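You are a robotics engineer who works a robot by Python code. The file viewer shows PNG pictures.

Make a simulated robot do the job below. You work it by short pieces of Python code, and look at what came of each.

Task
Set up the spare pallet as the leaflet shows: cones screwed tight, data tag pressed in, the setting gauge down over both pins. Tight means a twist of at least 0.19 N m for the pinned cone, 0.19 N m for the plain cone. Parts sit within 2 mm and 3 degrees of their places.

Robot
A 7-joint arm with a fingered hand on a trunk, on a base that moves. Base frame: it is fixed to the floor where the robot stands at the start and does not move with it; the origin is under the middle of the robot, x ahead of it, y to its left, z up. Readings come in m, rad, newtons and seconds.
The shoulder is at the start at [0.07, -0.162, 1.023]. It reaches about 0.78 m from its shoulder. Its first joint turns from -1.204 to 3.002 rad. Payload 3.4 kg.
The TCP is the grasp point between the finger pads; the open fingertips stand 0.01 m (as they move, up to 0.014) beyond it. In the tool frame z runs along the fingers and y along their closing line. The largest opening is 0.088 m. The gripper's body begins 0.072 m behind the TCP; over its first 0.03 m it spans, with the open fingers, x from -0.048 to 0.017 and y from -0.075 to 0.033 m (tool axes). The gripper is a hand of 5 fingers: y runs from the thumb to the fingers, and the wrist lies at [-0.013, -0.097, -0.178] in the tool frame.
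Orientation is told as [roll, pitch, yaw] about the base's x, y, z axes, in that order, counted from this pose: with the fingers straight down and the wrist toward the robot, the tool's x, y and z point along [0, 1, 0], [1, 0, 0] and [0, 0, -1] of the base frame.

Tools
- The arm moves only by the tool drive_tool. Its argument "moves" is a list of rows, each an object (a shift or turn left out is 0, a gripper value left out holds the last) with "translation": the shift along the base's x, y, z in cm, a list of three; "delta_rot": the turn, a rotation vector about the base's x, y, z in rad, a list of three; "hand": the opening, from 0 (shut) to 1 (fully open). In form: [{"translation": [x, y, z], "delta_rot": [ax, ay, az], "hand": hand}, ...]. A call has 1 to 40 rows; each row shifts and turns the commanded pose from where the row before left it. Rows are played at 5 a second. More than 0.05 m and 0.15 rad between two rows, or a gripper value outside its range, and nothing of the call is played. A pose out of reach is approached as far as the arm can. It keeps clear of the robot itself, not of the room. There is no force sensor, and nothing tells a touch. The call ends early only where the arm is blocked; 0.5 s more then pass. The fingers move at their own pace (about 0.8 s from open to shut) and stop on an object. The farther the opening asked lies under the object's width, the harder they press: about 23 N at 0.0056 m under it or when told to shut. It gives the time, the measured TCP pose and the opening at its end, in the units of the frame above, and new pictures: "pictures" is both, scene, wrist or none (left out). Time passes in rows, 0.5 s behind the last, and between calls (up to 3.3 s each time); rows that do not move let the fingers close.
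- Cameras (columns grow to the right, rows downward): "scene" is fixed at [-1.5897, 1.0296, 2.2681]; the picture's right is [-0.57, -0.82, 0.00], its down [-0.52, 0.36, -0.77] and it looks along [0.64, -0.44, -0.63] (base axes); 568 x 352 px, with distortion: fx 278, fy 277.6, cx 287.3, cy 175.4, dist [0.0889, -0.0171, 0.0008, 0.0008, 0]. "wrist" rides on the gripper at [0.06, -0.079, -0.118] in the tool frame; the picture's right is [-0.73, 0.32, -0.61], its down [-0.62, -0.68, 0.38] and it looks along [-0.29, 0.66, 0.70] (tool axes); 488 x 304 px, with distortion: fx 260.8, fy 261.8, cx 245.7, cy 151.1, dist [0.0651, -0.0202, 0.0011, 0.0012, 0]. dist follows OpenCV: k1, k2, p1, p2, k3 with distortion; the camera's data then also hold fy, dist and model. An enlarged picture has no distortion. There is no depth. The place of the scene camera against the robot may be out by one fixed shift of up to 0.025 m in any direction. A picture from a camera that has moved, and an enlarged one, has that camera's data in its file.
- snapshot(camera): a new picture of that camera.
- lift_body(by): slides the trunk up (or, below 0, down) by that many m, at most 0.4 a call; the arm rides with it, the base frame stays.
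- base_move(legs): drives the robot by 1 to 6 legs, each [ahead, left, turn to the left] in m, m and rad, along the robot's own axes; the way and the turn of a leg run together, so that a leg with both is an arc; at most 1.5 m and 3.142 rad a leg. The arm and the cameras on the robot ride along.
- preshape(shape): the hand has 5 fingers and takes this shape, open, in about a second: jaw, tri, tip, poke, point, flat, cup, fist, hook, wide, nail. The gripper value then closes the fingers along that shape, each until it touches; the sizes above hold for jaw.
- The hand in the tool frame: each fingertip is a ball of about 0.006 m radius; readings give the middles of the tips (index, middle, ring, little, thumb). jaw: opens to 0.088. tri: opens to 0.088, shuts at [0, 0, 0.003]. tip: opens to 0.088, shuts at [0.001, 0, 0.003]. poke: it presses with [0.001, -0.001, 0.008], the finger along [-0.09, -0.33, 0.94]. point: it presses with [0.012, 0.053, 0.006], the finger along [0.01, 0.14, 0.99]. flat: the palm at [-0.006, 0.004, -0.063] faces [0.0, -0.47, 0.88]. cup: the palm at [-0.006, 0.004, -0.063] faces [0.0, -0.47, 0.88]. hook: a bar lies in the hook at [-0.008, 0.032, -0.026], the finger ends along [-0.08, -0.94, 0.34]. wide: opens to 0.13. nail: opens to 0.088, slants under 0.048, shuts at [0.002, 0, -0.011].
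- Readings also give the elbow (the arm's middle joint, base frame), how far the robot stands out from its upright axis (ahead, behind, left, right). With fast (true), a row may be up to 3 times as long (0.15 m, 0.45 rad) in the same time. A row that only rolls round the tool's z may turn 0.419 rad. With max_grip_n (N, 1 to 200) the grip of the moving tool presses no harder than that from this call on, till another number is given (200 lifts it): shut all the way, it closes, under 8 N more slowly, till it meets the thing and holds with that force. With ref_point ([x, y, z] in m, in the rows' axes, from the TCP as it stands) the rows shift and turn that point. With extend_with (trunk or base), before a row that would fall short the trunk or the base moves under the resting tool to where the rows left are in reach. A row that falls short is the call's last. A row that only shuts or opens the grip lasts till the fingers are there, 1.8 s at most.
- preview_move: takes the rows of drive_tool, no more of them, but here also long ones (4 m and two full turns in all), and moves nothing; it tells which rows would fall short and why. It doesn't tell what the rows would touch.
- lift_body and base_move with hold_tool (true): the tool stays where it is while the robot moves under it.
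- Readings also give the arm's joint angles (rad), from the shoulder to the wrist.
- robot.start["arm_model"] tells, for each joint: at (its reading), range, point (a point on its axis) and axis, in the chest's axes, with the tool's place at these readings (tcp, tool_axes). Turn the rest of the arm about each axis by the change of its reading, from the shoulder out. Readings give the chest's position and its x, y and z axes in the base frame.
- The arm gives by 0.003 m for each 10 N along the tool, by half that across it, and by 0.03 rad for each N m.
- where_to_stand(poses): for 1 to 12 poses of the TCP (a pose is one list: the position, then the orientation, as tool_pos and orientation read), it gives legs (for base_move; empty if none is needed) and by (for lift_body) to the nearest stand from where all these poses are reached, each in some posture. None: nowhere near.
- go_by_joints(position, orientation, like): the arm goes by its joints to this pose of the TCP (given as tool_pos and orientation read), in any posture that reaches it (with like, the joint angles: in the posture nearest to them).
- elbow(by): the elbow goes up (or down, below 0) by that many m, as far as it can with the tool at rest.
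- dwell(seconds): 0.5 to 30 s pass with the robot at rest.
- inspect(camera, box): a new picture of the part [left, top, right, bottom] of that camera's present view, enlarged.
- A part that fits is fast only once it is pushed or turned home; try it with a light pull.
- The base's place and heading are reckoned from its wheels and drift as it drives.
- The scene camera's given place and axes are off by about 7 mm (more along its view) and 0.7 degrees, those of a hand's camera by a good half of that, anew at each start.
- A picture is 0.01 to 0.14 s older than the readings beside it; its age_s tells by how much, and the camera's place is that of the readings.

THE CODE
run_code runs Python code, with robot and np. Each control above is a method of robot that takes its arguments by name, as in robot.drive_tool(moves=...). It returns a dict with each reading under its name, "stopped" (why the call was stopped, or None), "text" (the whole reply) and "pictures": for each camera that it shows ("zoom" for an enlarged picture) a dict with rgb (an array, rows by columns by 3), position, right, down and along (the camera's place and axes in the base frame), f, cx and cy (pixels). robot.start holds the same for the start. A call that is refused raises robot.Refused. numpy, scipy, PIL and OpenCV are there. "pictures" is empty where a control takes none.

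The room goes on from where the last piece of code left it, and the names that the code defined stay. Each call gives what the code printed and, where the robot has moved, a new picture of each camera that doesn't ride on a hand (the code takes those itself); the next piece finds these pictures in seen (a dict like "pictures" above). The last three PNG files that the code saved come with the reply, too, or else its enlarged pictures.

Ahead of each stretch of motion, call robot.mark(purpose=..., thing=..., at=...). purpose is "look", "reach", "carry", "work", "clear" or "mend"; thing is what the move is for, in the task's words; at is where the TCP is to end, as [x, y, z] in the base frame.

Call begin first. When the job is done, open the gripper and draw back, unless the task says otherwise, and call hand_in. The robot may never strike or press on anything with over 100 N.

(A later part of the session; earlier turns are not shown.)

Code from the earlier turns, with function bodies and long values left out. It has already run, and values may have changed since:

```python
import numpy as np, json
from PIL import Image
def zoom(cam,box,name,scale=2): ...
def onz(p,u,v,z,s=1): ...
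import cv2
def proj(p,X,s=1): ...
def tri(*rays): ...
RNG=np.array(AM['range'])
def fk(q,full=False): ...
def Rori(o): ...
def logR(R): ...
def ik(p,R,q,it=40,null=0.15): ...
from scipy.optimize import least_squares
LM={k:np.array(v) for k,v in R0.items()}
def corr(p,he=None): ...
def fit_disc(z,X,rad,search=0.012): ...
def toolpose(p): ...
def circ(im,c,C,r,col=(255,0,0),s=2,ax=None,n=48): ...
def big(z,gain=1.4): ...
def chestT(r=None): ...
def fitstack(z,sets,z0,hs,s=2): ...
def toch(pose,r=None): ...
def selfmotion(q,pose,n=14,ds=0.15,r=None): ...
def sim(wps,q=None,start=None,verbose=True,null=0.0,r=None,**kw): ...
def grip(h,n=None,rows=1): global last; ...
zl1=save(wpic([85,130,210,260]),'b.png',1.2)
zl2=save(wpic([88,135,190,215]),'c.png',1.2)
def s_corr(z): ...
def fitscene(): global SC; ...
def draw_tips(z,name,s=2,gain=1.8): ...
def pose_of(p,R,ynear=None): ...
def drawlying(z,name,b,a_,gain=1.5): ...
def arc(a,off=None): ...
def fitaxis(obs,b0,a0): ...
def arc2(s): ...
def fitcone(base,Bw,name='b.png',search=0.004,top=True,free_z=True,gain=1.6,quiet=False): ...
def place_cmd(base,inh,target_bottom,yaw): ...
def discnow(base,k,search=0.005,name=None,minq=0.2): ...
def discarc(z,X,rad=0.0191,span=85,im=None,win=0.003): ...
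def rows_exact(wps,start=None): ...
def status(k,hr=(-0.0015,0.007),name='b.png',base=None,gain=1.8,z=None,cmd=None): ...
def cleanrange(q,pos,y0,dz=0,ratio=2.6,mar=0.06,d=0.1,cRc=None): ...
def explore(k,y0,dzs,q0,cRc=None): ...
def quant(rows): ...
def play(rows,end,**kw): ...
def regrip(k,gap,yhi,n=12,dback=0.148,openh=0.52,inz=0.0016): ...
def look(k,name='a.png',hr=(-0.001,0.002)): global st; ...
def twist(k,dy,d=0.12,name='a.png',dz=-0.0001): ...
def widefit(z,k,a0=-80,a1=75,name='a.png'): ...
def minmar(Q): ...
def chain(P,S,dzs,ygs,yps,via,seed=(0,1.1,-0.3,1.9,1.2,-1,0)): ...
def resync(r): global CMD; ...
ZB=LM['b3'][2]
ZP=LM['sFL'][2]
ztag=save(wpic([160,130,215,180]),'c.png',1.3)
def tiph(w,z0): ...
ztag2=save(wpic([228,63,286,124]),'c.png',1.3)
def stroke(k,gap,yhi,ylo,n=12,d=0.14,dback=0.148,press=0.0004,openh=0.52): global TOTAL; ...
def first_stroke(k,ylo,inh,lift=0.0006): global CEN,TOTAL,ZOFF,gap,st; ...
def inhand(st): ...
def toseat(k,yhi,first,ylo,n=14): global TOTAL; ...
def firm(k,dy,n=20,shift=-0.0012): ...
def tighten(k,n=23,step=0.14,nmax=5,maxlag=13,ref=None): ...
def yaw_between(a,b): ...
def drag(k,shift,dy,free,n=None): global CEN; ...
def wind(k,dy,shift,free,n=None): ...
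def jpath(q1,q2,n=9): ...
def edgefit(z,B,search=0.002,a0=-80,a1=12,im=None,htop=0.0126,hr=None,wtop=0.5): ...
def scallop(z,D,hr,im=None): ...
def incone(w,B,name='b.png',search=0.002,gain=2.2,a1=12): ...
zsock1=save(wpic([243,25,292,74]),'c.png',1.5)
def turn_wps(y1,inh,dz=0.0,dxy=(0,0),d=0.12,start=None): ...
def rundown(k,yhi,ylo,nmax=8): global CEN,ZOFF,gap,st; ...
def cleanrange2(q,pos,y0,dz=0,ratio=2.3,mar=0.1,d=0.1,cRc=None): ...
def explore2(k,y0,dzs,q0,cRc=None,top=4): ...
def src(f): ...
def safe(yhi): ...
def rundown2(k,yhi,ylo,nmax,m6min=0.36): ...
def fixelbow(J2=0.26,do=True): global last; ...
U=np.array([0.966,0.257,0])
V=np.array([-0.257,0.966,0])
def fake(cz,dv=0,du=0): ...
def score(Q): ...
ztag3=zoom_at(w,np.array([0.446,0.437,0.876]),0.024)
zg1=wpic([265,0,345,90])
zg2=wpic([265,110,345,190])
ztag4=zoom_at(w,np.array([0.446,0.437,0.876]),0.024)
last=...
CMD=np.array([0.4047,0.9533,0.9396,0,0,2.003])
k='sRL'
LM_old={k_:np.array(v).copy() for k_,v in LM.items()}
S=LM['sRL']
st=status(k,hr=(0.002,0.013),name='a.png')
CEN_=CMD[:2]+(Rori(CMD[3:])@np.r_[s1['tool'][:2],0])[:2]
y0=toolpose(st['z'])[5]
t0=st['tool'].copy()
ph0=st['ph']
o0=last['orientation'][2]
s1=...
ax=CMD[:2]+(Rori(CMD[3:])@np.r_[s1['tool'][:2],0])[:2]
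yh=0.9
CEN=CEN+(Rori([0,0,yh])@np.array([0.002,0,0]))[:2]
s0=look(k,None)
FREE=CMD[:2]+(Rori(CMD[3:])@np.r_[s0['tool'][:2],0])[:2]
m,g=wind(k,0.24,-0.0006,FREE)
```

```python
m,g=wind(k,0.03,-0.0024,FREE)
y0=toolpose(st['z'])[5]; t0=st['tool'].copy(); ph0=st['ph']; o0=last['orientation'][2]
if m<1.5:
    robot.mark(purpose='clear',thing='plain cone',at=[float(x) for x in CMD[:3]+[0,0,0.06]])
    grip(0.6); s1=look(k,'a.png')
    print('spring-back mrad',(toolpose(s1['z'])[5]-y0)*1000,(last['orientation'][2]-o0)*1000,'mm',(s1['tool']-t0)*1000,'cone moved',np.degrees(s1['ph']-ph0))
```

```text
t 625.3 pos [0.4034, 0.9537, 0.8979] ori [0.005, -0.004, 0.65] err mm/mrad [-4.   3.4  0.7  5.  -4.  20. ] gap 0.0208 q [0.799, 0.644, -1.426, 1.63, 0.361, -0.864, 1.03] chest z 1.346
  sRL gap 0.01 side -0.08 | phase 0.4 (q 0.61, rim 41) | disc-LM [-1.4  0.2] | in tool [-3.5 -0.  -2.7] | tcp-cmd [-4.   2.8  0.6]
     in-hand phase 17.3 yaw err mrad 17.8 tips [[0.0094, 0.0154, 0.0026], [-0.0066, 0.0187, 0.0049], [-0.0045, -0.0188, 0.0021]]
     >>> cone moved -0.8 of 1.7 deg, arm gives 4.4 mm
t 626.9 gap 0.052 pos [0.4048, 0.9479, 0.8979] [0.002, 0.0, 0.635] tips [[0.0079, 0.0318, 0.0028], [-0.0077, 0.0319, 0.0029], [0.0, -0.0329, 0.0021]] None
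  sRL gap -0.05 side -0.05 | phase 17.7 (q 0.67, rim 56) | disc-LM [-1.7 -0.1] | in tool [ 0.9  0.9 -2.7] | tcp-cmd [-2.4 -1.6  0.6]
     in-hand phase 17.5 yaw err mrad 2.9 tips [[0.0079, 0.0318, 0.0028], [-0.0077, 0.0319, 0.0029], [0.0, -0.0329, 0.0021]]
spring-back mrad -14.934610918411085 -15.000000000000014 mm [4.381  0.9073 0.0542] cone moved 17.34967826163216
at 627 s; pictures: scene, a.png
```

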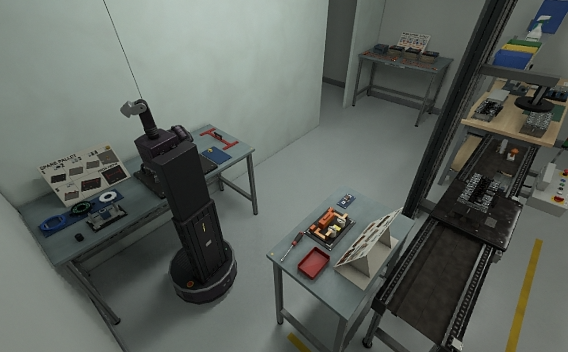

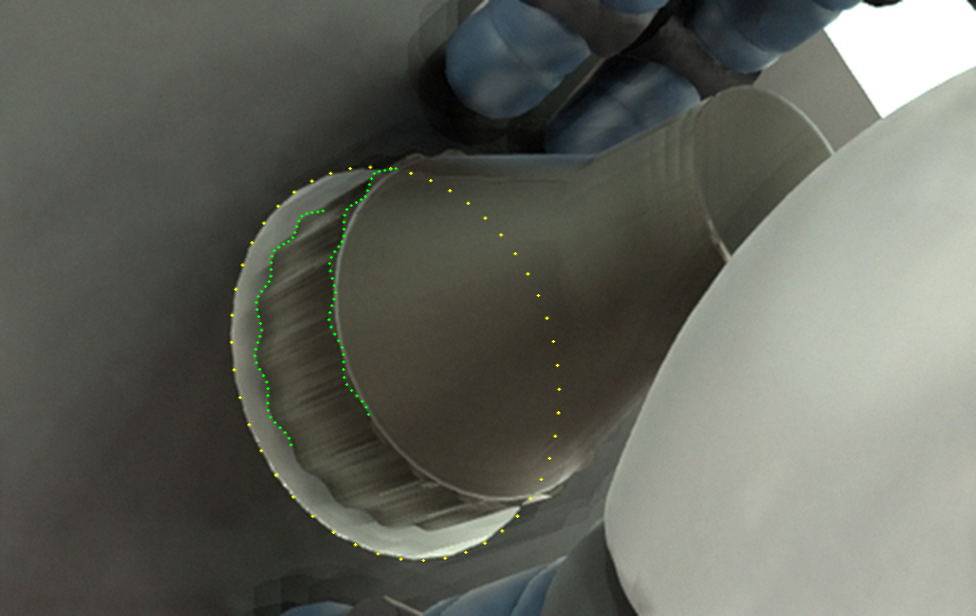

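```python
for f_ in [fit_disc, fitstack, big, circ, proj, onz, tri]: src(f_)
ims=[cv2.resize(big(z_,1.3),(600,int(600*z_['rgb'].shape[0]/z_['rgb'].shape[1]))) for z_ in (ztag,ztag2,ztag3,ztag4)]
Hh=max(i.shape[0] for i in ims); ims=[np.pad(i,((0,Hh-i.shape[0]),(0,0),(0,0))) for i in ims]
Image.fromarray(np.vstack([np.hstack(ims[:2]),np.hstack(ims[2:])])).save('a.png')
Image.fromarray(big(zsock1,1.8)).save('b.png')
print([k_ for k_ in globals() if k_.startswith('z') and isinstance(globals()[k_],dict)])
```

```text
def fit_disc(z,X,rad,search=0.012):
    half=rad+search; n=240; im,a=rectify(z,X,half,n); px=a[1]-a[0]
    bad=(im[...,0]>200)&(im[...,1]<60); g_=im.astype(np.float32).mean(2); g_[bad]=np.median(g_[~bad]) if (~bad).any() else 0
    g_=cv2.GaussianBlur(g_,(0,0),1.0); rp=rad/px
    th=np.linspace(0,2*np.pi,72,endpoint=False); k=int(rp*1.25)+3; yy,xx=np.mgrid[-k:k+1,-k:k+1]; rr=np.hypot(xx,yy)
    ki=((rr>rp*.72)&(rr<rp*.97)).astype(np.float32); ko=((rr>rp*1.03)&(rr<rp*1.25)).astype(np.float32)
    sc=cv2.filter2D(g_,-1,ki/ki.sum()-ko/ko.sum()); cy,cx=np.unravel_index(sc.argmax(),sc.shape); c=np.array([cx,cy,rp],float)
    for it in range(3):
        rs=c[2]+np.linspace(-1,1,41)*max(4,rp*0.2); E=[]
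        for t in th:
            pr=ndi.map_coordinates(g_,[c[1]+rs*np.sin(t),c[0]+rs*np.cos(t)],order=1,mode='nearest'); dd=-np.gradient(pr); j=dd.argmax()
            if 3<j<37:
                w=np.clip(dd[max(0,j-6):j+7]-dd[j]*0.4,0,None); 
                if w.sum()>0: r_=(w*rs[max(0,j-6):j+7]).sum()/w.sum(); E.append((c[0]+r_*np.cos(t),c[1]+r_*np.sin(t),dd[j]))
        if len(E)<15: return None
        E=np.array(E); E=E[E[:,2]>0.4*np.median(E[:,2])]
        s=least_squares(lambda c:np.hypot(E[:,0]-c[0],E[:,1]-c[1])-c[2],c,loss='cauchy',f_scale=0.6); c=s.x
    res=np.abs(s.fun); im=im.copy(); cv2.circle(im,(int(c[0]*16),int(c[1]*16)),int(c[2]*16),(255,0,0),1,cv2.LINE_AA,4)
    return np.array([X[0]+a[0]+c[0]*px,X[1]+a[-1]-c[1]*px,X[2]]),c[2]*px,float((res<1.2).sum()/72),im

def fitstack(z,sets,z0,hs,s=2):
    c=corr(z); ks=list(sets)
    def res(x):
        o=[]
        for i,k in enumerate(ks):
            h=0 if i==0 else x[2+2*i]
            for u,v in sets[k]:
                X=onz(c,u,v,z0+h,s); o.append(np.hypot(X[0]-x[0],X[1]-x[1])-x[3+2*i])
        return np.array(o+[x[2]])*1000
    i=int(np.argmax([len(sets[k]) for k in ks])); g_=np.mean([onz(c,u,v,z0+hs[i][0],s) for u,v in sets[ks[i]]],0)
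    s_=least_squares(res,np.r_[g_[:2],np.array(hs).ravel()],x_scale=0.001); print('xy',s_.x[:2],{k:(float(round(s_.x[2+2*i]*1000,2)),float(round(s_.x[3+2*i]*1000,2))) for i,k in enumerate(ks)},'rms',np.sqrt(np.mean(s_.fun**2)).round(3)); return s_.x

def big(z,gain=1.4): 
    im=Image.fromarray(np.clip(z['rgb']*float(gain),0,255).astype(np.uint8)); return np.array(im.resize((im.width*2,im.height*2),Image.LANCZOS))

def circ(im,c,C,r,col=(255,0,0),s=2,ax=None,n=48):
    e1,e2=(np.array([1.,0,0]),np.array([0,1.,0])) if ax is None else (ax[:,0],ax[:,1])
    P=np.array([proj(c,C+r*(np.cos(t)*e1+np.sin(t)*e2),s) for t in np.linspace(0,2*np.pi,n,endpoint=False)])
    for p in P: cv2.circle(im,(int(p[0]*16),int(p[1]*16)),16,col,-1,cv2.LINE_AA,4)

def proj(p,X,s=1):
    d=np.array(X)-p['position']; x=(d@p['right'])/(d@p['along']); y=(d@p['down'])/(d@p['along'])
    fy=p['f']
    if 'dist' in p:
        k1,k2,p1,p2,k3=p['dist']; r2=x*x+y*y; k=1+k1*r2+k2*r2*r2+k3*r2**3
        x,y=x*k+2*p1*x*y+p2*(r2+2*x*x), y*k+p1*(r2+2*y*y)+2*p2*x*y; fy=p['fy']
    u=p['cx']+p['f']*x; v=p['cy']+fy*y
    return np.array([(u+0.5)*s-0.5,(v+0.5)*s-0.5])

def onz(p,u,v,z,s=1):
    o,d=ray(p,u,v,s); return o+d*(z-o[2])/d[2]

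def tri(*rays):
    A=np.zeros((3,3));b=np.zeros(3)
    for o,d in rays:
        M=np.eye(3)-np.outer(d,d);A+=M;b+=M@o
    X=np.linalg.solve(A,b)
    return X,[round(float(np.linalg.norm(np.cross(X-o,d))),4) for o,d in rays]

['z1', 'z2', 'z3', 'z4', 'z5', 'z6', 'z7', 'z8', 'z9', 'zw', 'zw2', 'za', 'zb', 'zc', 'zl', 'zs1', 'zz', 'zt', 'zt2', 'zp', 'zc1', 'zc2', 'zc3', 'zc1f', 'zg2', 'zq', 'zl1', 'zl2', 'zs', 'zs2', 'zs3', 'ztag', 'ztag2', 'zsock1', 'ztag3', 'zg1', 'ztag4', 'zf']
at 627 s; pictures: a.png, b.png
```

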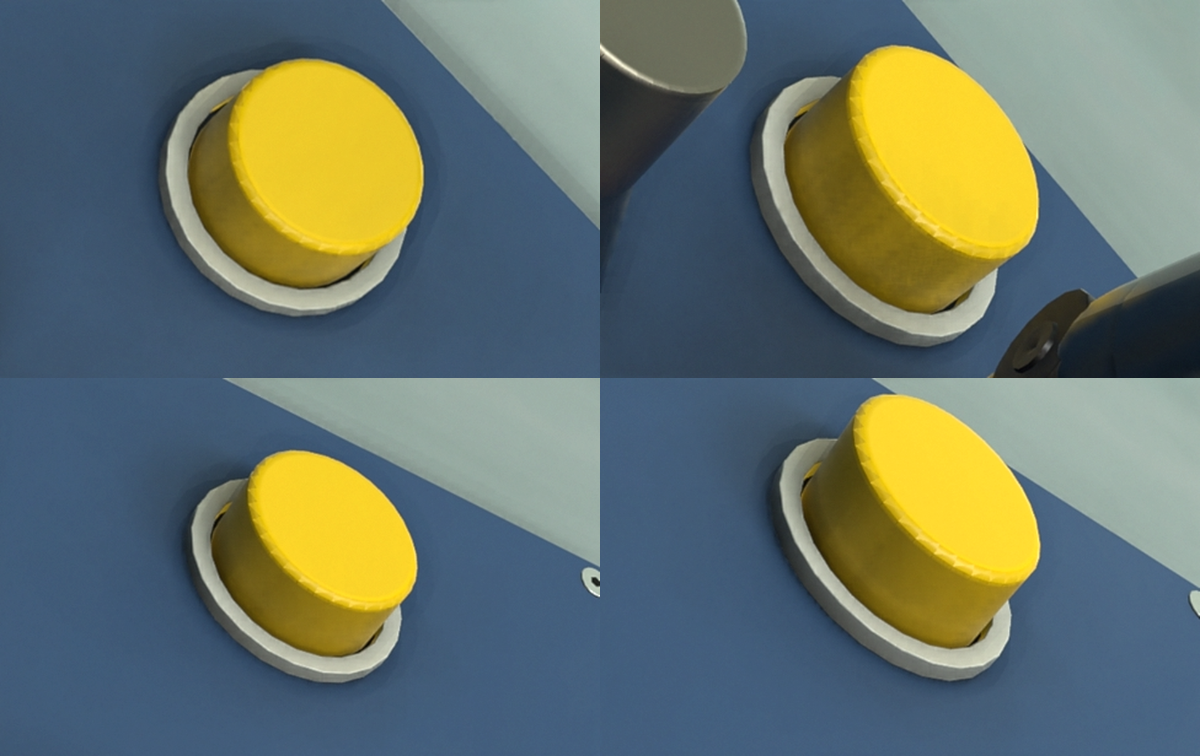

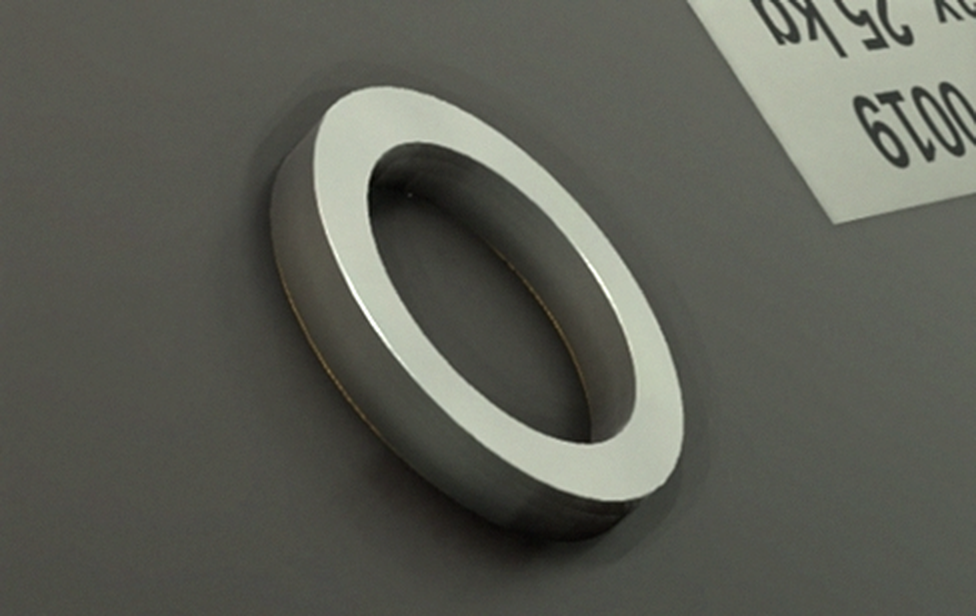

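```python
a=big(ztag2,1.8); b=big(ztag4,1.8)
Image.fromarray(np.hstack([cv2.resize(a[100:400,220:460],None,fx=2.5,fy=2.5,interpolation=cv2.INTER_CUBIC),cv2.resize(b[70:370,250:490],None,fx=2.5,fy=2.5,interpolation=cv2.INTER_CUBIC)])).save('a.png')
Image.fromarray(big(zl1,1.2)).save('b.png'); Image.fromarray(big(zl2,1.2)).save('c.png')
```

```text
at 627 s; pictures: a.png, b.png, c.png
```

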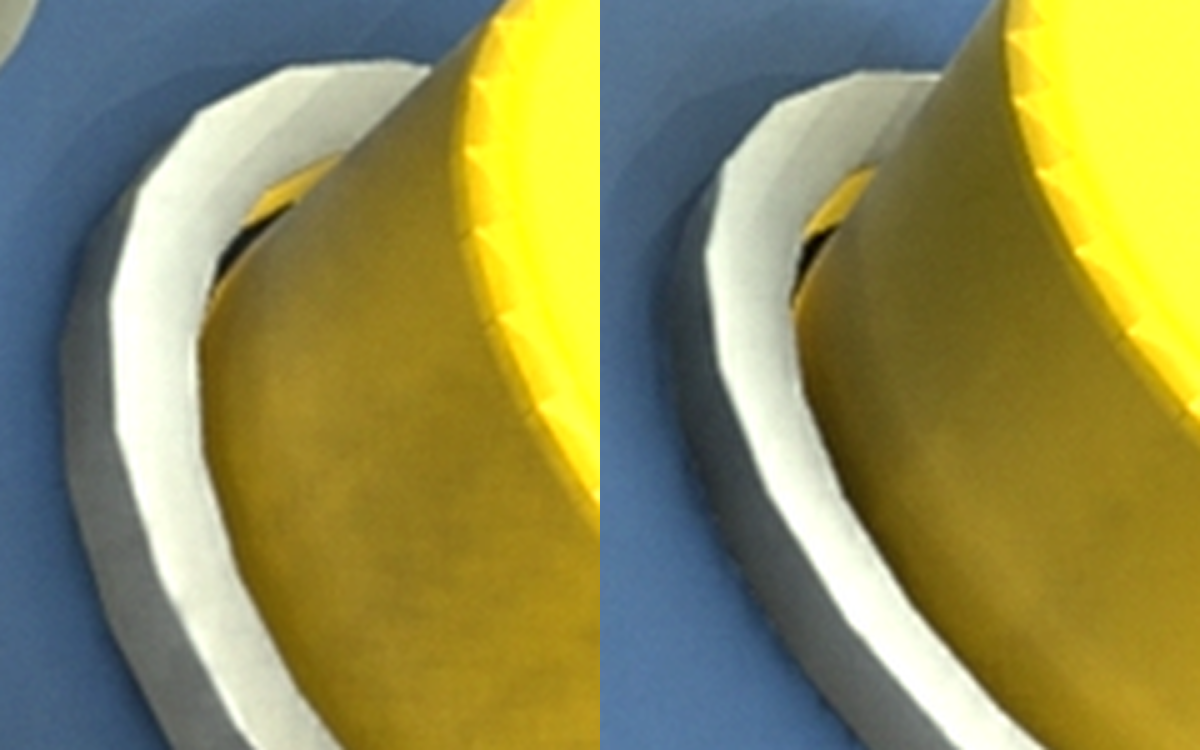

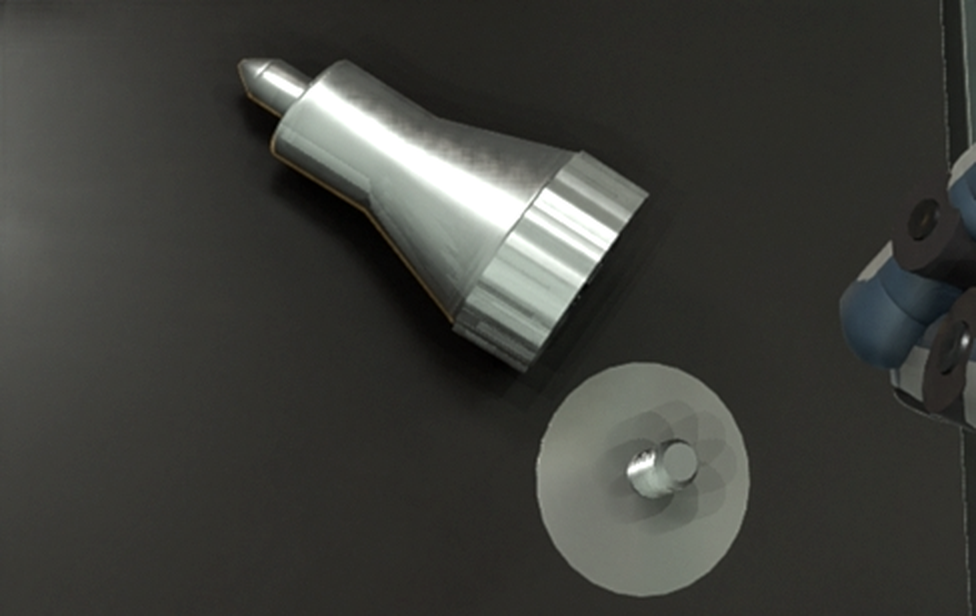

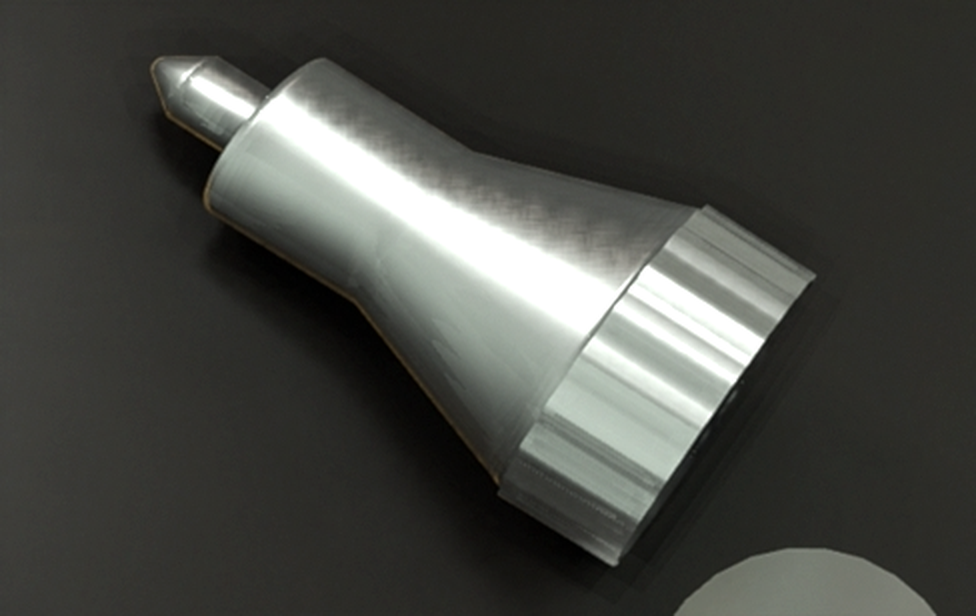

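```python
from scipy.spatial import ConvexHull
def yellow_edge(z):
    a=z['rgb'].astype(np.float32); a=cv2.GaussianBlur(a,(0,0),0.7); s=(a[...,0]-a[...,2])/(a.sum(2)+10)
    a4=cv2.resize(s,None,fx=4,fy=4,interpolation=cv2.INTER_CUBIC); m=(a4>0.2).astype(np.uint8)
    m=cv2.morphologyEx(m,cv2.MORPH_OPEN,np.ones((15,15),np.uint8))
    cs,_=cv2.findContours(m,cv2.RETR_EXTERNAL,cv2.CHAIN_APPROX_NONE); c_=max(cs,key=cv2.contourArea)[:,0,:].astype(float)
    return (c_[::8]+0.5)/4-0.5
def cyl_hull(c,x,y,z0,z1,r,ax=None):
    t=np.linspace(0,2*np.pi,90,endpoint=False); ring=np.c_[np.cos(t),np.sin(t),0*t]
    Pw=np.vstack([[x,y,z0]+r*ring,[x,y,z1-0.0006]+r*ring,[x,y,z1]+(r-0.0006)*ring]); d=Pw-c['position']
    uv=np.c_[c['cx']+c['f']*(d@c['right'])/(d@c['along']),c['cy']+c['f']*(d@c['down'])/(d@c['along'])]
    return ConvexHull(uv).equations,uv
def hull_res(eq,pts): return (pts@eq[:,:2].T+eq[:,2]).max(1)
views=[(corr(z_),yellow_edge(z_)) for z_ in (ztag,ztag2,ztag3,ztag4)]
def res(x):
    o=[]
    for i,(c_,p_) in enumerate(views):
        eq,_=cyl_hull(c_,x[0]+x[4+2*i],x[1]+x[5+2*i],ZB,ZB+x[2],x[3]); dist=np.linalg.norm(np.r_[x[:2],ZB]-c_['position'])
        o.append(hull_res(eq,p_)*dist/c_['f']*1000)
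    return np.r_[np.concatenate(o),x[4:]*1000*0.3]
s_=least_squares(res,np.r_[0.446,0.437,0.016,0.0148,np.zeros(8)],loss='cauchy',f_scale=0.15,x_scale=0.001); print(s_.x*1000, np.median(np.abs(s_.fun)))
ims=[]
for i,(z_,(c_,p_)) in enumerate(zip((ztag,ztag2,ztag3,ztag4),views)):
    im=big(z_,1.3); x=s_.x
    for zz_ in (ZB,ZB+x[2]): circ(im,c_,np.r_[x[:2]+x[4+2*i:6+2*i],zz_],x[3])
    ims.append(cv2.resize(im,(732,462)))
Image.fromarray(np.vstack([np.hstack(ims[:2]),np.hstack(ims[2:])])).save('a.png')
sets={'ob':[(272,215),(282,275),(325,370),(375,432),(450,495),(520,532),(580,540)],'ot':[(385,86),(315,165),(682,420),(620,501),(350,288),(440,420),(550,487),(520,148),(620,262)],'it':[(420,142),(370,200),(636,390),(590,444),(400,288),(480,390),(545,208),(605,295)],'ib':[(495,250),(530,290),(570,350),(590,410)]}
fitstack(zsock1,sets,ZP,[(0,0.021),(0.007,0.021),(0.007,0.015),(0.0,0.015)])
```

```text
[450.9048 435.7361  13.722   14.9814  -0.3074  -0.089    1.4977   0.4143   0.3209   0.0496   1.4696  -0.8887] 0.09370455899206484
xy [0.2164 0.7236] {'ob': (0.0, 20.4), 'ot': (5.9, 21.0), 'it': (6.33, 15.01), 'ib': (0.06, 15.63)} rms 0.299
at 627 s; pictures: a.png
```

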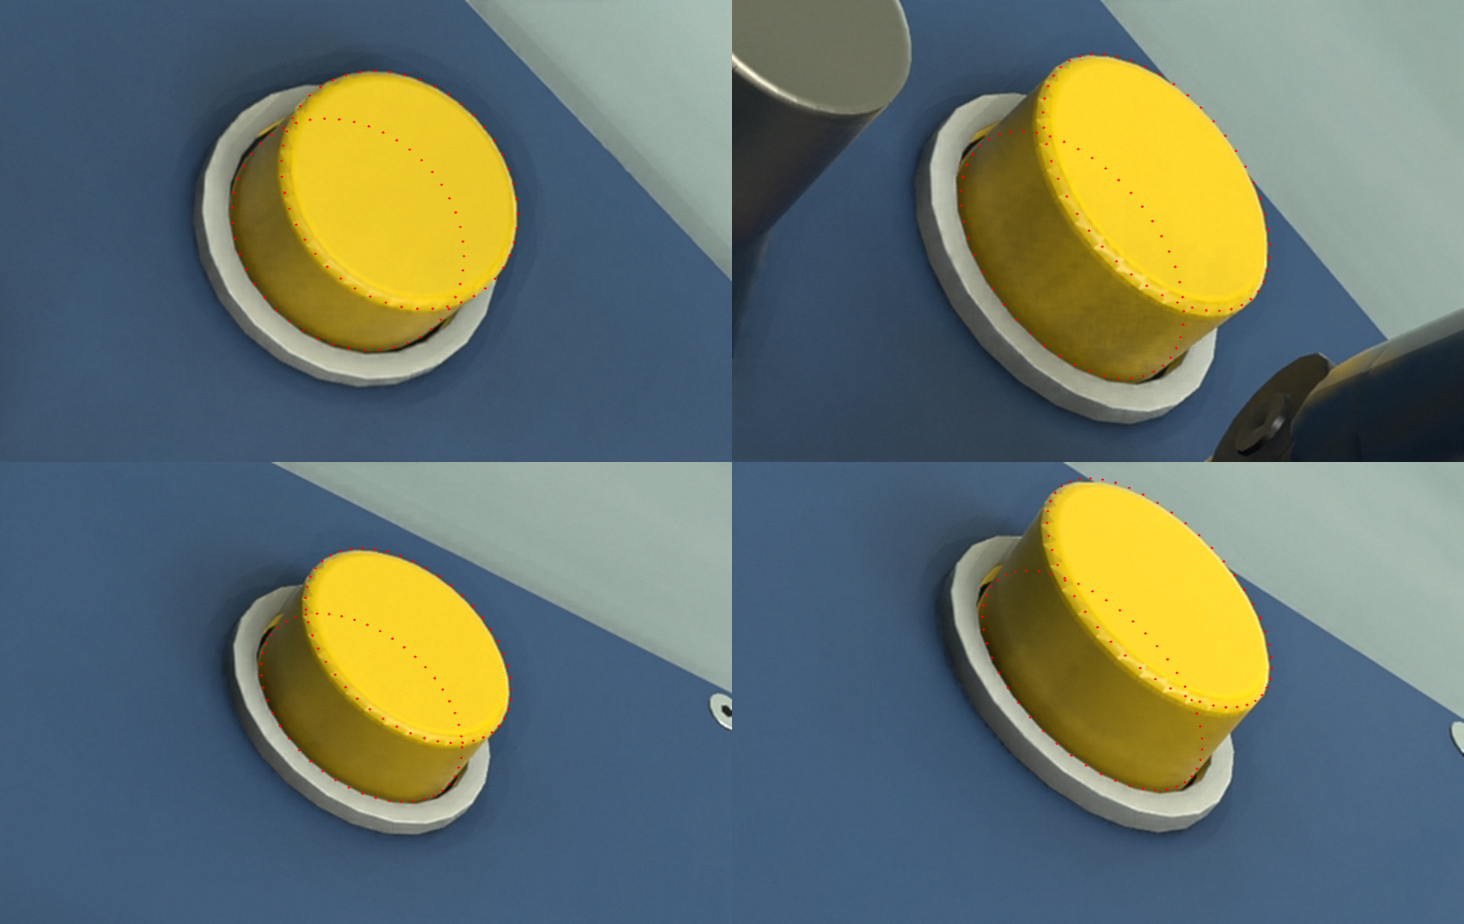

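```python
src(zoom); 
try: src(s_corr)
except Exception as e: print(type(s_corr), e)
zsg=robot.inspect(camera='scene',box=[170,115,260,171])['pictures']['zoom']; Image.fromarray(big(zsg,1.5)).save('a.png')
zsl=robot.inspect(camera='scene',box=[38,140,138,204])['pictures']['zoom']; Image.fromarray(big(zsl,1.3)).save('b.png')
Image.fromarray(np.hstack([big(zg1,1.5),big(zg2,1.5)])).save('c.png')
```

```text
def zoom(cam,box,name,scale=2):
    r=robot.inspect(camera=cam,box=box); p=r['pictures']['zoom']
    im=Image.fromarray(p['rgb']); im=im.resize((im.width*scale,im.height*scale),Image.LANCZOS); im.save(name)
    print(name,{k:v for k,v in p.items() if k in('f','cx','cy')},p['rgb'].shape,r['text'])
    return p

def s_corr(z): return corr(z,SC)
at 627 s; pictures: a.png, b.png, c.png
```

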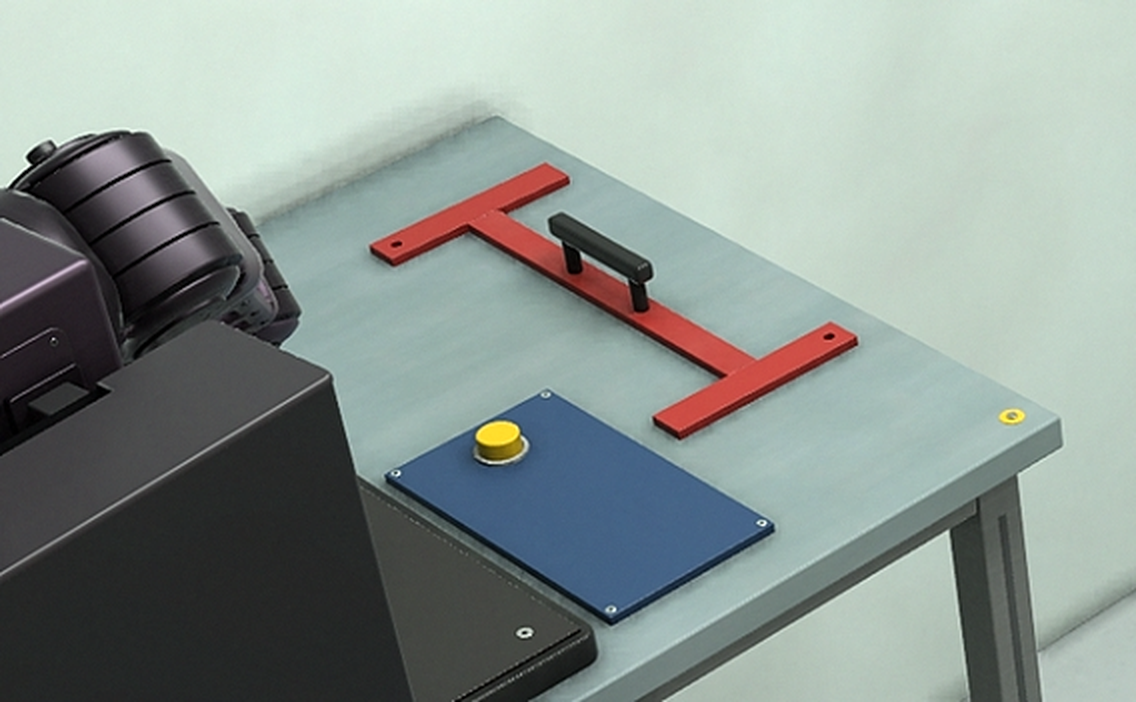

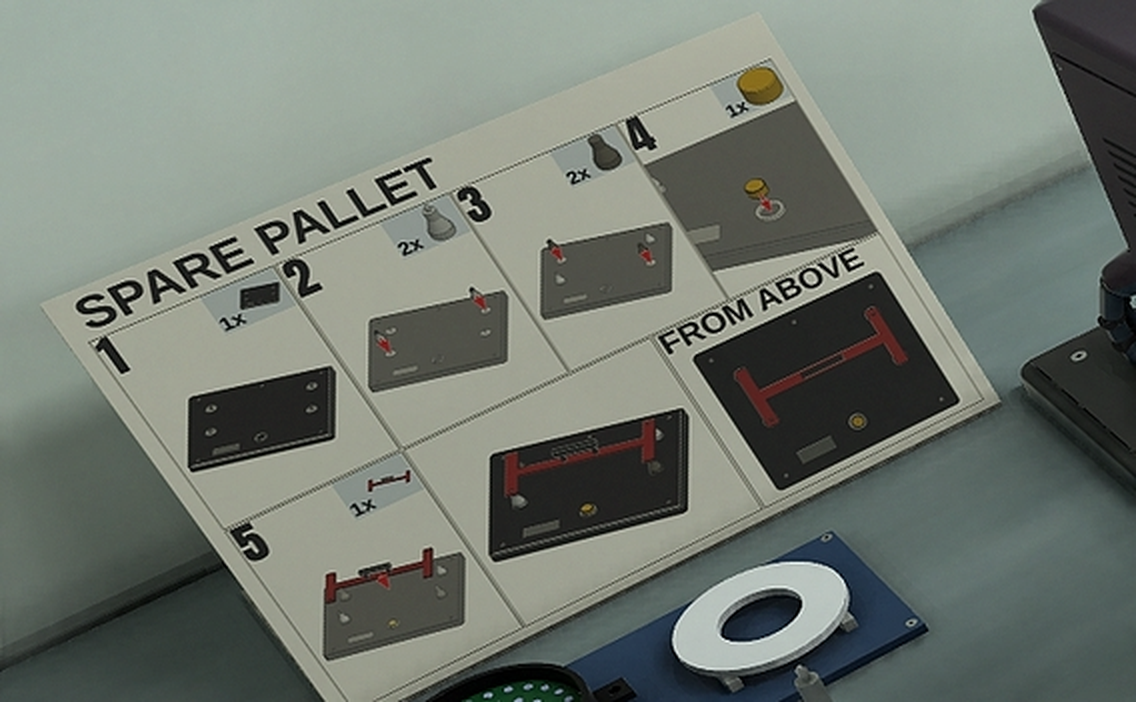

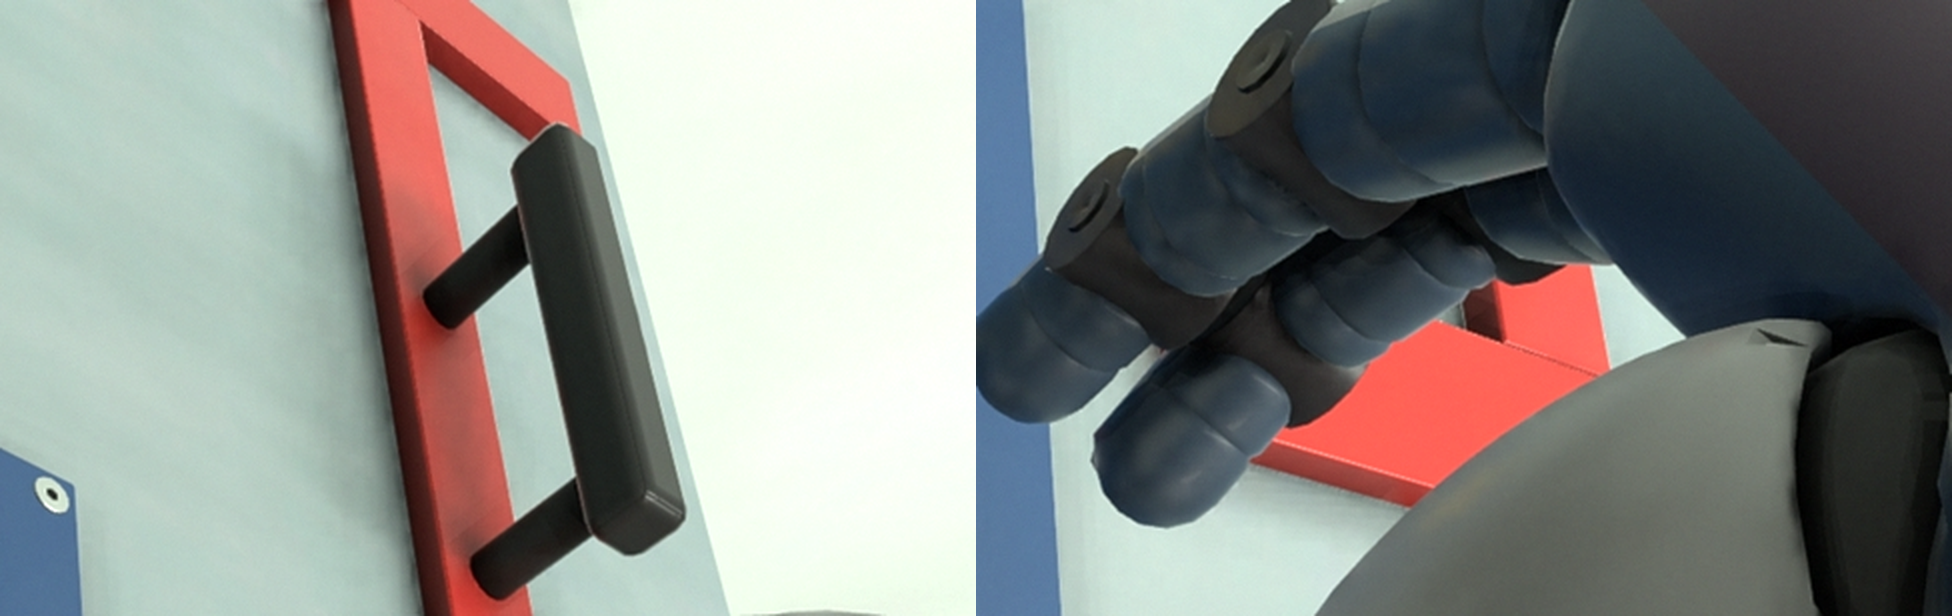

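```python
zsg1=robot.inspect(camera='scene',box=[195,124,223,142])['pictures']['zoom']; zsg2=robot.inspect(camera='scene',box=[215,136,243,154])['pictures']['zoom']
print(zsg1['rgb'].shape,zsg1['f'],zsg['f'])
cs=s_corr(zsg); im=big(zsg,1.5)
for n_ in ['b1','b2','b3','b4','scrFR']:
    uv=proj(cs,LM_old[n_],2); print(n_,LM_old[n_],np.round(uv,1))
for nm,(u_,v_) in {'b':(396,473),'b ':(546,395),'b  ':(762,523),'b   ':(611,609)}.items(): print(nm,onz(cs,u_,v_,ZB,2))
ZG=0.871
for nm,(u_,v_) in {'h2':(396,244),'h1':(829,336),'c1':(371,246),'c2':(547,163),'c3':(569,179),'c4':(392,261),'c5':(654,417),'c6':(833,322),'c7':(858,339),'c8':(679,434)}.items():
    X=onz(cs,u_,v_,ZG,2); print(nm,X,'u,v',round(X@U,4),round(X@V,4))
Image.fromarray(big(zsg1,1.6)).save('a.png'); Image.fromarray(big(zsg2,1.6)).save('b.png')
```

```text
(351, 568, 3) 4530.3 1747.3
b1 [0.4971 0.3815 0.869 ] [542.3 395.8]
b2 [0.4673 0.5059 0.869 ] [393.2 474. ]
b3 [0.236  0.4505 0.869 ] [607.8 609.3]
b4 [0.2679 0.3252 0.869 ] [757.7 521. ]
scrFR [0.2197 0.5145 0.8885] [522.1 632.8]
b [0.4676 0.5037 0.8688]
b  [0.4967 0.3788 0.8688]
b   [0.2643 0.3238 0.8688]
b    [0.2353 0.4486 0.8688]
h2 [0.7526 0.3875 0.871 ] u,v 0.8266 0.1809
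h1 [0.4435 0.1797 0.871 ] u,v 0.4746 0.0596
c1 [0.7611 0.4041 0.871 ] u,v 0.8391 0.1948
c2 [0.798 0.244 0.871] u,v 0.8336 0.0306
c3 [0.7649 0.2402 0.871 ] u,v 0.8006 0.0355
c4 [0.7311 0.3995 0.871 ] u,v 0.8089 0.198
c5 [0.4223 0.3292 0.871 ] u,v 0.4925 0.2095
c6 [0.4587 0.1685 0.871 ] u,v 0.4864 0.0449
c7 [0.4274 0.1643 0.871 ] u,v 0.4551 0.0489
c8 [0.3924 0.3241 0.871 ] u,v 0.4623 0.2122
at 627 s; pictures: a.png, b.png
```

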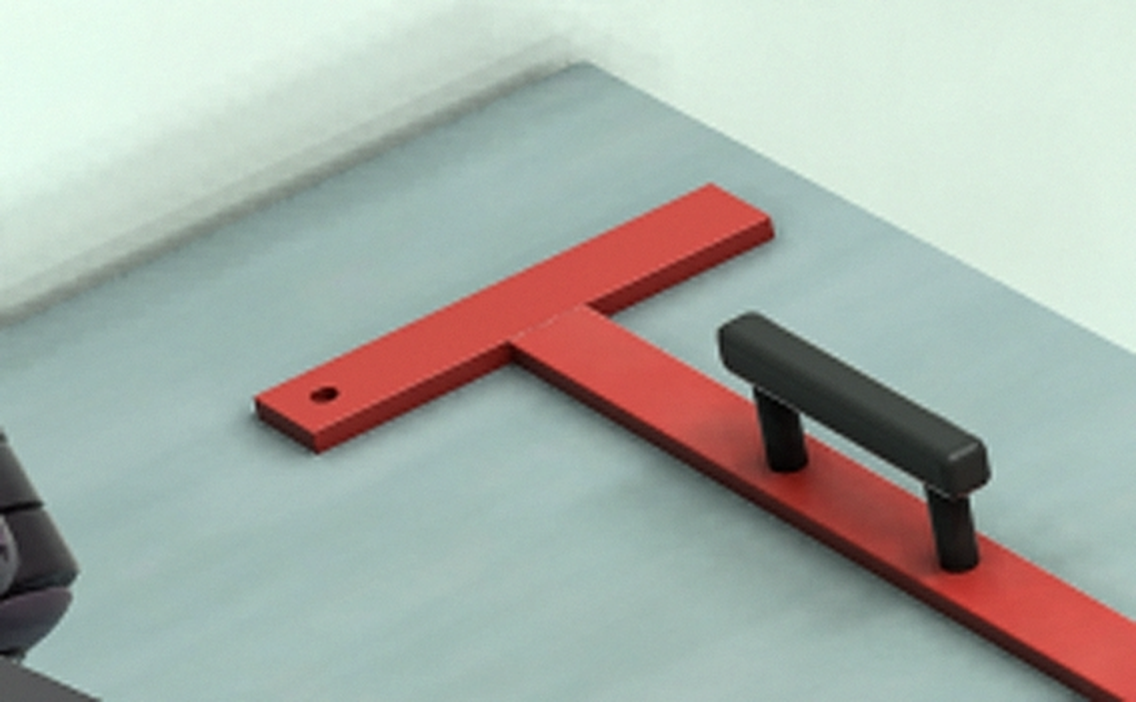

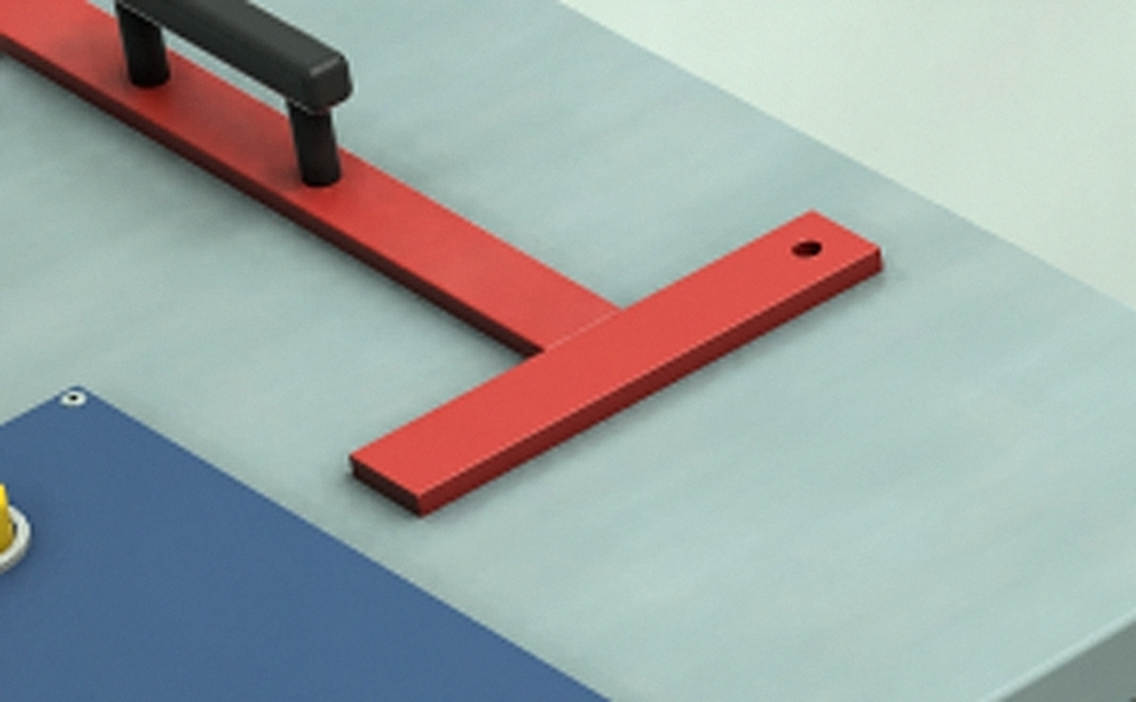

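```python
TAG=np.array([0.4507,0.4379,ZB]); SOCK=np.array([0.2167,0.7258,ZP]); GC=np.array([0.596,0.288]); GA=np.radians(12.6)
PC=(LM['sFL']+LM['sRR'])/2; dd=LM['sFL']-LM['sRR']; print(PC,np.linalg.norm(dd),np.degrees(np.arctan2(dd[1],dd[0])-np.arctan2(0.0675,0.173)))
c,Rc=chestT(); print('base u,v',c@U,c@V)
q=np.array(last['joint angles'])
def chainsim(dv,cz,yt,ys,verbose=False,du=0.0):
    out=[]
    lift=np.r_[CMD[:2],0.97,0,0,CMD[5]]
    if cz>1.4: qq=q; s0=CMD+[0,0,cz-1.345,0,0,0]
    else:
        Q=sim([lift],verbose=False); qq=Q[-1]; s0=lift+[0,0,cz-1.345,0,0,0]
    r2=fake(cz,dv,du); s0=s0+np.r_[V*dv+U*du,0,0,0]
    legs=[[np.r_[0.44,0.56,0.975,0,0,(s0[5]+yt)/2],np.r_[TAG[:2],0.92,0,0,yt],np.r_[TAG[:2],0.883,0,0,yt]],
          [np.r_[TAG[:2],0.92,0,0,yt],np.r_[0.34,0.56,0.975,0,0,(yt+ys)/2],np.r_[SOCK[:2],0.94,0,0,ys],np.r_[SOCK[:2],0.903,0,0,ys]],
          [np.r_[SOCK[:2],0.95,0,0,ys],np.r_[0.38,0.55,0.985,0,0,(ys-1.35)/2+0.2],np.r_[GC,0.96,0,0,-1.35],np.r_[GC,0.91,0,0,-1.35]],
          [np.r_[GC,0.98,0,0,-1.35],np.r_[0.5,0.5,1.03,0,0,-0.6],np.r_[PC[:2],1.02,0,0,0.23],np.r_[PC[:2],0.985,0,0,0.23]]]
    for L_ in legs:
        Q=sim(L_,q=qq,start=s0,r=r2,verbose=verbose); qq=Q[-1]; s0=L_[-1]
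        e=np.linalg.norm(fk(qq)[0]-toch(s0,r2)[0])
        out.append((np.minimum(Q-RNG[:,0],RNG[:,1]-Q).min().round(2),np.abs(Q[:,5]).min().round(2),np.abs(np.diff(Q,axis=0)).max().round(2),Q[:,1].min().round(2),Q[:,3].min().round(2),round(e,3)))
    return out
for dv in [-0.22,-0.27,-0.32]:
    for cz in [1.345,1.42]:
        for yt,ys in [(0.3,0.8),(0.3,0.3),(0.0,1.2)]:
            print(dv,cz,yt,ys,[tuple(float(a) for a in o) for o in chainsim(dv,cz,yt,ys)])
```

```text
[0.3812 0.7661 0.8885] 0.3716623178625575 103.42957732536489
base u,v 0.1323767 0.8486541
-0.22 1.345 0.3 0.8 [(0.37, 0.47, 0.13, 0.72, 1.75, 0.0), (0.02, 0.47, 0.45, 0.44, 1.75, 0.0), (0.02, 1.03, 0.37, -0.38, 0.69, 0.0), (0.02, 1.03, 0.19, -0.38, 0.69, 0.004)]
-0.22 1.345 0.3 0.3 [(0.37, 0.47, 0.13, 0.72, 1.75, 0.0), (0.02, 0.47, 1.63, -0.33, 1.75, 0.0), (0.02, 0.96, 0.21, -0.38, 0.69, 0.0), (0.02, 1.05, 0.19, -0.38, 0.69, 0.004)]
-0.22 1.345 0.0 1.2 [(0.35, 0.75, 0.12, 0.72, 1.81, 0.0), (0.04, 0.75, 0.13, 0.74, 1.81, 0.0), (0.02, 1.02, 0.15, 0.74, 0.69, 0.0), (0.02, 1.19, 0.2, 0.34, 0.69, 0.0)]
-0.22 1.42 0.3 0.8 [(0.53, 0.36, 0.12, 0.64, 1.45, 0.0), (0.2, 0.36, 0.14, 0.6, 1.45, 0.0), (0.07, 0.99, 0.21, 0.6, 0.35, 0.023), (0.02, 0.99, 0.24, 0.36, 0.35, 0.0)]
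-0.22 1.42 0.3 0.3 [(0.53, 0.36, 0.12, 0.64, 1.45, 0.0), (0.02, 0.36, 0.23, 0.33, 1.45, 0.0), (0.02, 0.94, 0.25, 0.09, 0.36, 0.026), (0.02, 0.94, 0.24, -0.38, 0.36, 0.0)]
-0.22 1.42 0.0 1.2 [(0.51, 0.63, 0.13, 0.64, 1.51, 0.0), (0.3, 0.63, 0.11, 0.67, 1.51, 0.0), (0.14, 0.8, 0.3, 0.58, 0.18, 0.021), (0.02, 0.79, 0.27, -0.38, 0.05, 0.152)]
-0.27 1.345 0.3 0.8 [(0.33, 0.64, 0.12, 0.72, 1.83, 0.0), (0.02, 0.64, 1.6, -0.27, 1.85, 0.0), (0.02, 1.05, 0.19, -0.38, 0.94, 0.0), (0.02, 1.15, 0.17, -0.38, 0.94, 0.006)]
-0.27 1.345 0.3 0.3 [(0.33, 0.64, 0.12, 0.72, 1.83, 0.0), (0.02, 0.64, 1.16, -0.38, 1.85, 0.035), (0.02, 0.95, 0.35, -0.38, 0.94, 0.0), (0.05, 0.95, 0.17, 0.11, 0.94, 0.0)]
-0.27 1.345 0.0 1.2 [(0.25, 0.92, 0.12, 0.72, 1.83, 0.0), (0.05, 0.92, 0.13, 0.56, 1.89, 0.0), (0.02, 1.03, 0.47, 0.56, 0.94, 0.0), (0.02, 1.03, 0.17, 0.14, 0.94, 0.0)]
-0.27 1.42 0.3 0.8 [(0.5, 0.52, 0.12, 0.64, 1.55, 0.0), (0.1, 0.52, 0.13, 0.44, 1.55, 0.0), (0.02, 0.91, 0.43, 0.08, 0.16, 0.002), (0.02, 0.94, 0.35, -0.38, 0.23, 0.0)]
-0.27 1.42 0.3 0.3 [(0.5, 0.52, 0.12, 0.64, 1.55, 0.0), (0.02, 0.52, 0.28, 0.15, 1.55, 0.0), (0.02, 0.91, 0.42, -0.06, 0.17, 0.002), (0.02, 0.92, 0.38, -0.38, 0.2, 0.0)]
-0.27 1.42 0.0 1.2 [(0.4, 0.78, 0.12, 0.64, 1.59, 0.0), (0.31, 0.78, 0.11, 0.52, 1.59, 0.0), (0.02, 0.88, 0.53, 0.46, 0.05, 0.003), (0.02, 0.79, 0.3, -0.38, 0.05, 0.137)]
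-0.32 1.345 0.3 0.8 [(0.23, 0.81, 0.15, 0.72, 1.83, 0.0), (0.02, 0.81, 0.6, -0.29, 1.91, 0.0), (0.02, 1.03, 0.15, -0.28, 1.09, 0.0), (0.05, 1.03, 0.14, -0.04, 1.09, 0.0)]
-0.32 1.345 0.3 0.3 [(0.23, 0.81, 0.15, 0.72, 1.83, 0.0), (0.02, 0.81, 1.17, -0.38, 1.91, 0.009), (0.02, 1.02, 0.19, -0.38, 1.09, 0.0), (0.05, 1.02, 0.14, -0.05, 1.09, 0.0)]
-0.32 1.345 0.0 1.2 [(0.09, 1.05, 0.14, 0.72, 1.83, 0.0), (0.03, 1.08, 0.13, 0.39, 1.94, 0.0), (0.02, 1.05, 0.38, 0.23, 1.09, 0.0), (0.03, 1.05, 0.14, -0.03, 1.09, 0.0)]
-0.32 1.42 0.3 0.8 [(0.4, 0.67, 0.14, 0.64, 1.62, 0.0), (0.03, 0.67, 0.13, 0.28, 1.62, 0.0), (0.02, 1.13, 0.2, -0.07, 0.65, 0.0), (0.02, 1.13, 0.21, -0.38, 0.65, 0.0)]
-0.32 1.42 0.3 0.3 [(0.4, 0.67, 0.14, 0.64, 1.62, 0.0), (0.02, 0.67, 0.4, -0.02, 1.62, 0.0), (0.02, 1.12, 0.17, -0.17, 0.65, 0.0), (0.02, 1.12, 0.21, -0.38, 0.65, 0.0)]
-0.32 1.42 0.0 1.2 [(0.26, 0.88, 0.14, 0.64, 1.62, 0.0), (0.26, 0.92, 0.11, 0.36, 1.64, 0.0), (0.02, 0.95, 0.4, -0.0, 0.65, 0.0), (0.02, 1.13, 0.21, -0.38, 0.65, 0.0)]
at 627 s; pictures: none, as the robot has not moved
```

```python
def family(pose,r2,seeds=None):
    p,R=toch(pose,r2); best=[]
    for q0 in seeds or [[-0.3,0.5,0,1.5,0.3,-0.8,0.5],[0.5,0.5,-1,1.3,1.3,-1,-1],[0,0.3,0.3,1.2,-0.8,-1.0,1.5]]:
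        qq,e=ik(p,R,np.array(q0,float),60,null=0.1)
        if e<1e-3:
            for s in selfmotion(qq,pose,n=12,ds=0.2,r=r2):
                if s[5]<0: best.append((min(np.minimum(s-RNG[:,0],RNG[:,1]-s).min(),abs(s[5])-0.25,s[1]-0.05,s[3]-0.45),s))
    best.sort(key=lambda b:-b[0]); return best[0] if best else None
for dv in [-0.22,-0.28,-0.34,-0.42,-0.5]:
    for cz in [1.28,1.345,1.42]:
        r2=fake(cz,dv); o=[]
        for nm,pose in [('pick-',np.r_[GC,0.91,0,0,-1.35]),('pick+',np.r_[GC,0.91,0,0,1.79]),('place',np.r_[PC[:2],0.99,0,0,0.235])]:
            b=family(pose,r2); o.append('%s %s'%(nm,'none' if b is None else '%.2f %s'%(b[0],np.round(b[1],1))))
        print(dv,cz,' | '.join(o))
```

```text
-0.22 1.28 pick- 0.22 [ 1.5  0.3  2.3  1.  -2.6 -0.5  1.1] | pick+ none | place 0.15 [ 1.9  0.2 -2.4  2.2  0.8 -1.2  2.4]
-0.22 1.345 pick- 0.24 [ 0.8  0.3  0.9  0.7 -1.  -1.1  1.1] | pick+ none | place 0.17 [ 1.7  0.2 -2.4  2.1  0.6 -1.2  2.4]
-0.22 1.42 pick- none | pick+ none | place 0.03 [ 0.1  0.1 -0.6  1.9 -0.3 -1.4  0.7]
-0.28 1.28 pick- 0.07 [ 1.6  0.1  2.4  1.2 -2.8 -0.4  1.2] | pick+ none | place 0.08 [ 1.7  0.2 -2.2  2.   0.9 -1.3  2.3]
-0.28 1.345 pick- 0.13 [ 0.6  0.2  0.7  1.  -0.9 -1.2  1.1] | pick+ none | place none
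-0.28 1.42 pick- -0.09 [ 0.9  0.3  1.7  0.4 -2.1 -0.8  1.5] | pick+ none | place -0.11 [ 0.1 -0.1 -0.6  1.7 -0.4 -1.4  0.7]
-0.34 1.28 pick- -0.10 [ 1.6 -0.   2.4  1.3 -2.8 -0.4  1.3] | pick+ none | place -0.07 [ 1.7 -0.  -2.1  1.9  1.  -1.3  2.2]
-0.34 1.345 pick- 0.02 [ 0.5  0.1  0.6  1.1 -0.8 -1.4  1.2] | pick+ none | place none
-0.34 1.42 pick- 0.19 [ 0.8  0.6 -1.3  0.7  0.6 -1.2  2.1] | pick+ none | place -0.23 [ 0.2 -0.2 -0.7  1.5 -0.5 -1.4  0.9]
-0.42 1.28 pick- -0.36 [ 0.7 -0.3  0.9  1.4 -1.3 -1.3  1. ] | pick+ 0.27 [ 1.3  1.  -2.   0.9  2.6 -1.1 -1.9] | place none
-0.42 1.345 pick- -0.20 [ 0.6 -0.1  0.6  1.2 -1.  -1.4  1.2] | pick+ 0.04 [ 1.1  0.8 -2.   0.5  2.8 -1.2 -2.1] | place none
-0.42 1.42 pick- 0.03 [ 0.5  0.1  0.2  0.9 -0.6 -1.4  1.6] | pick+ none | place -0.36 [ 0.4 -0.3 -0.9  1.2 -0.4 -1.4  1.1]
-0.5 1.28 pick- none | pick+ 0.46 [ 1.3  0.9 -1.8  1.2  2.4 -1.  -1.6] | place none
-0.5 1.345 pick- -0.38 [ 0.6 -0.3  0.6  1.3 -1.2 -1.4  1.3] | pick+ 0.44 [ 1.1  0.8 -1.7  0.9  2.4 -1.  -1.8] | place none
-0.5 1.42 pick- -0.15 [ 0.5 -0.1  0.3  0.9 -0.9 -1.4  1.6] | pick+ none | place none
at 627 s; pictures: none, as the robot has not moved
```

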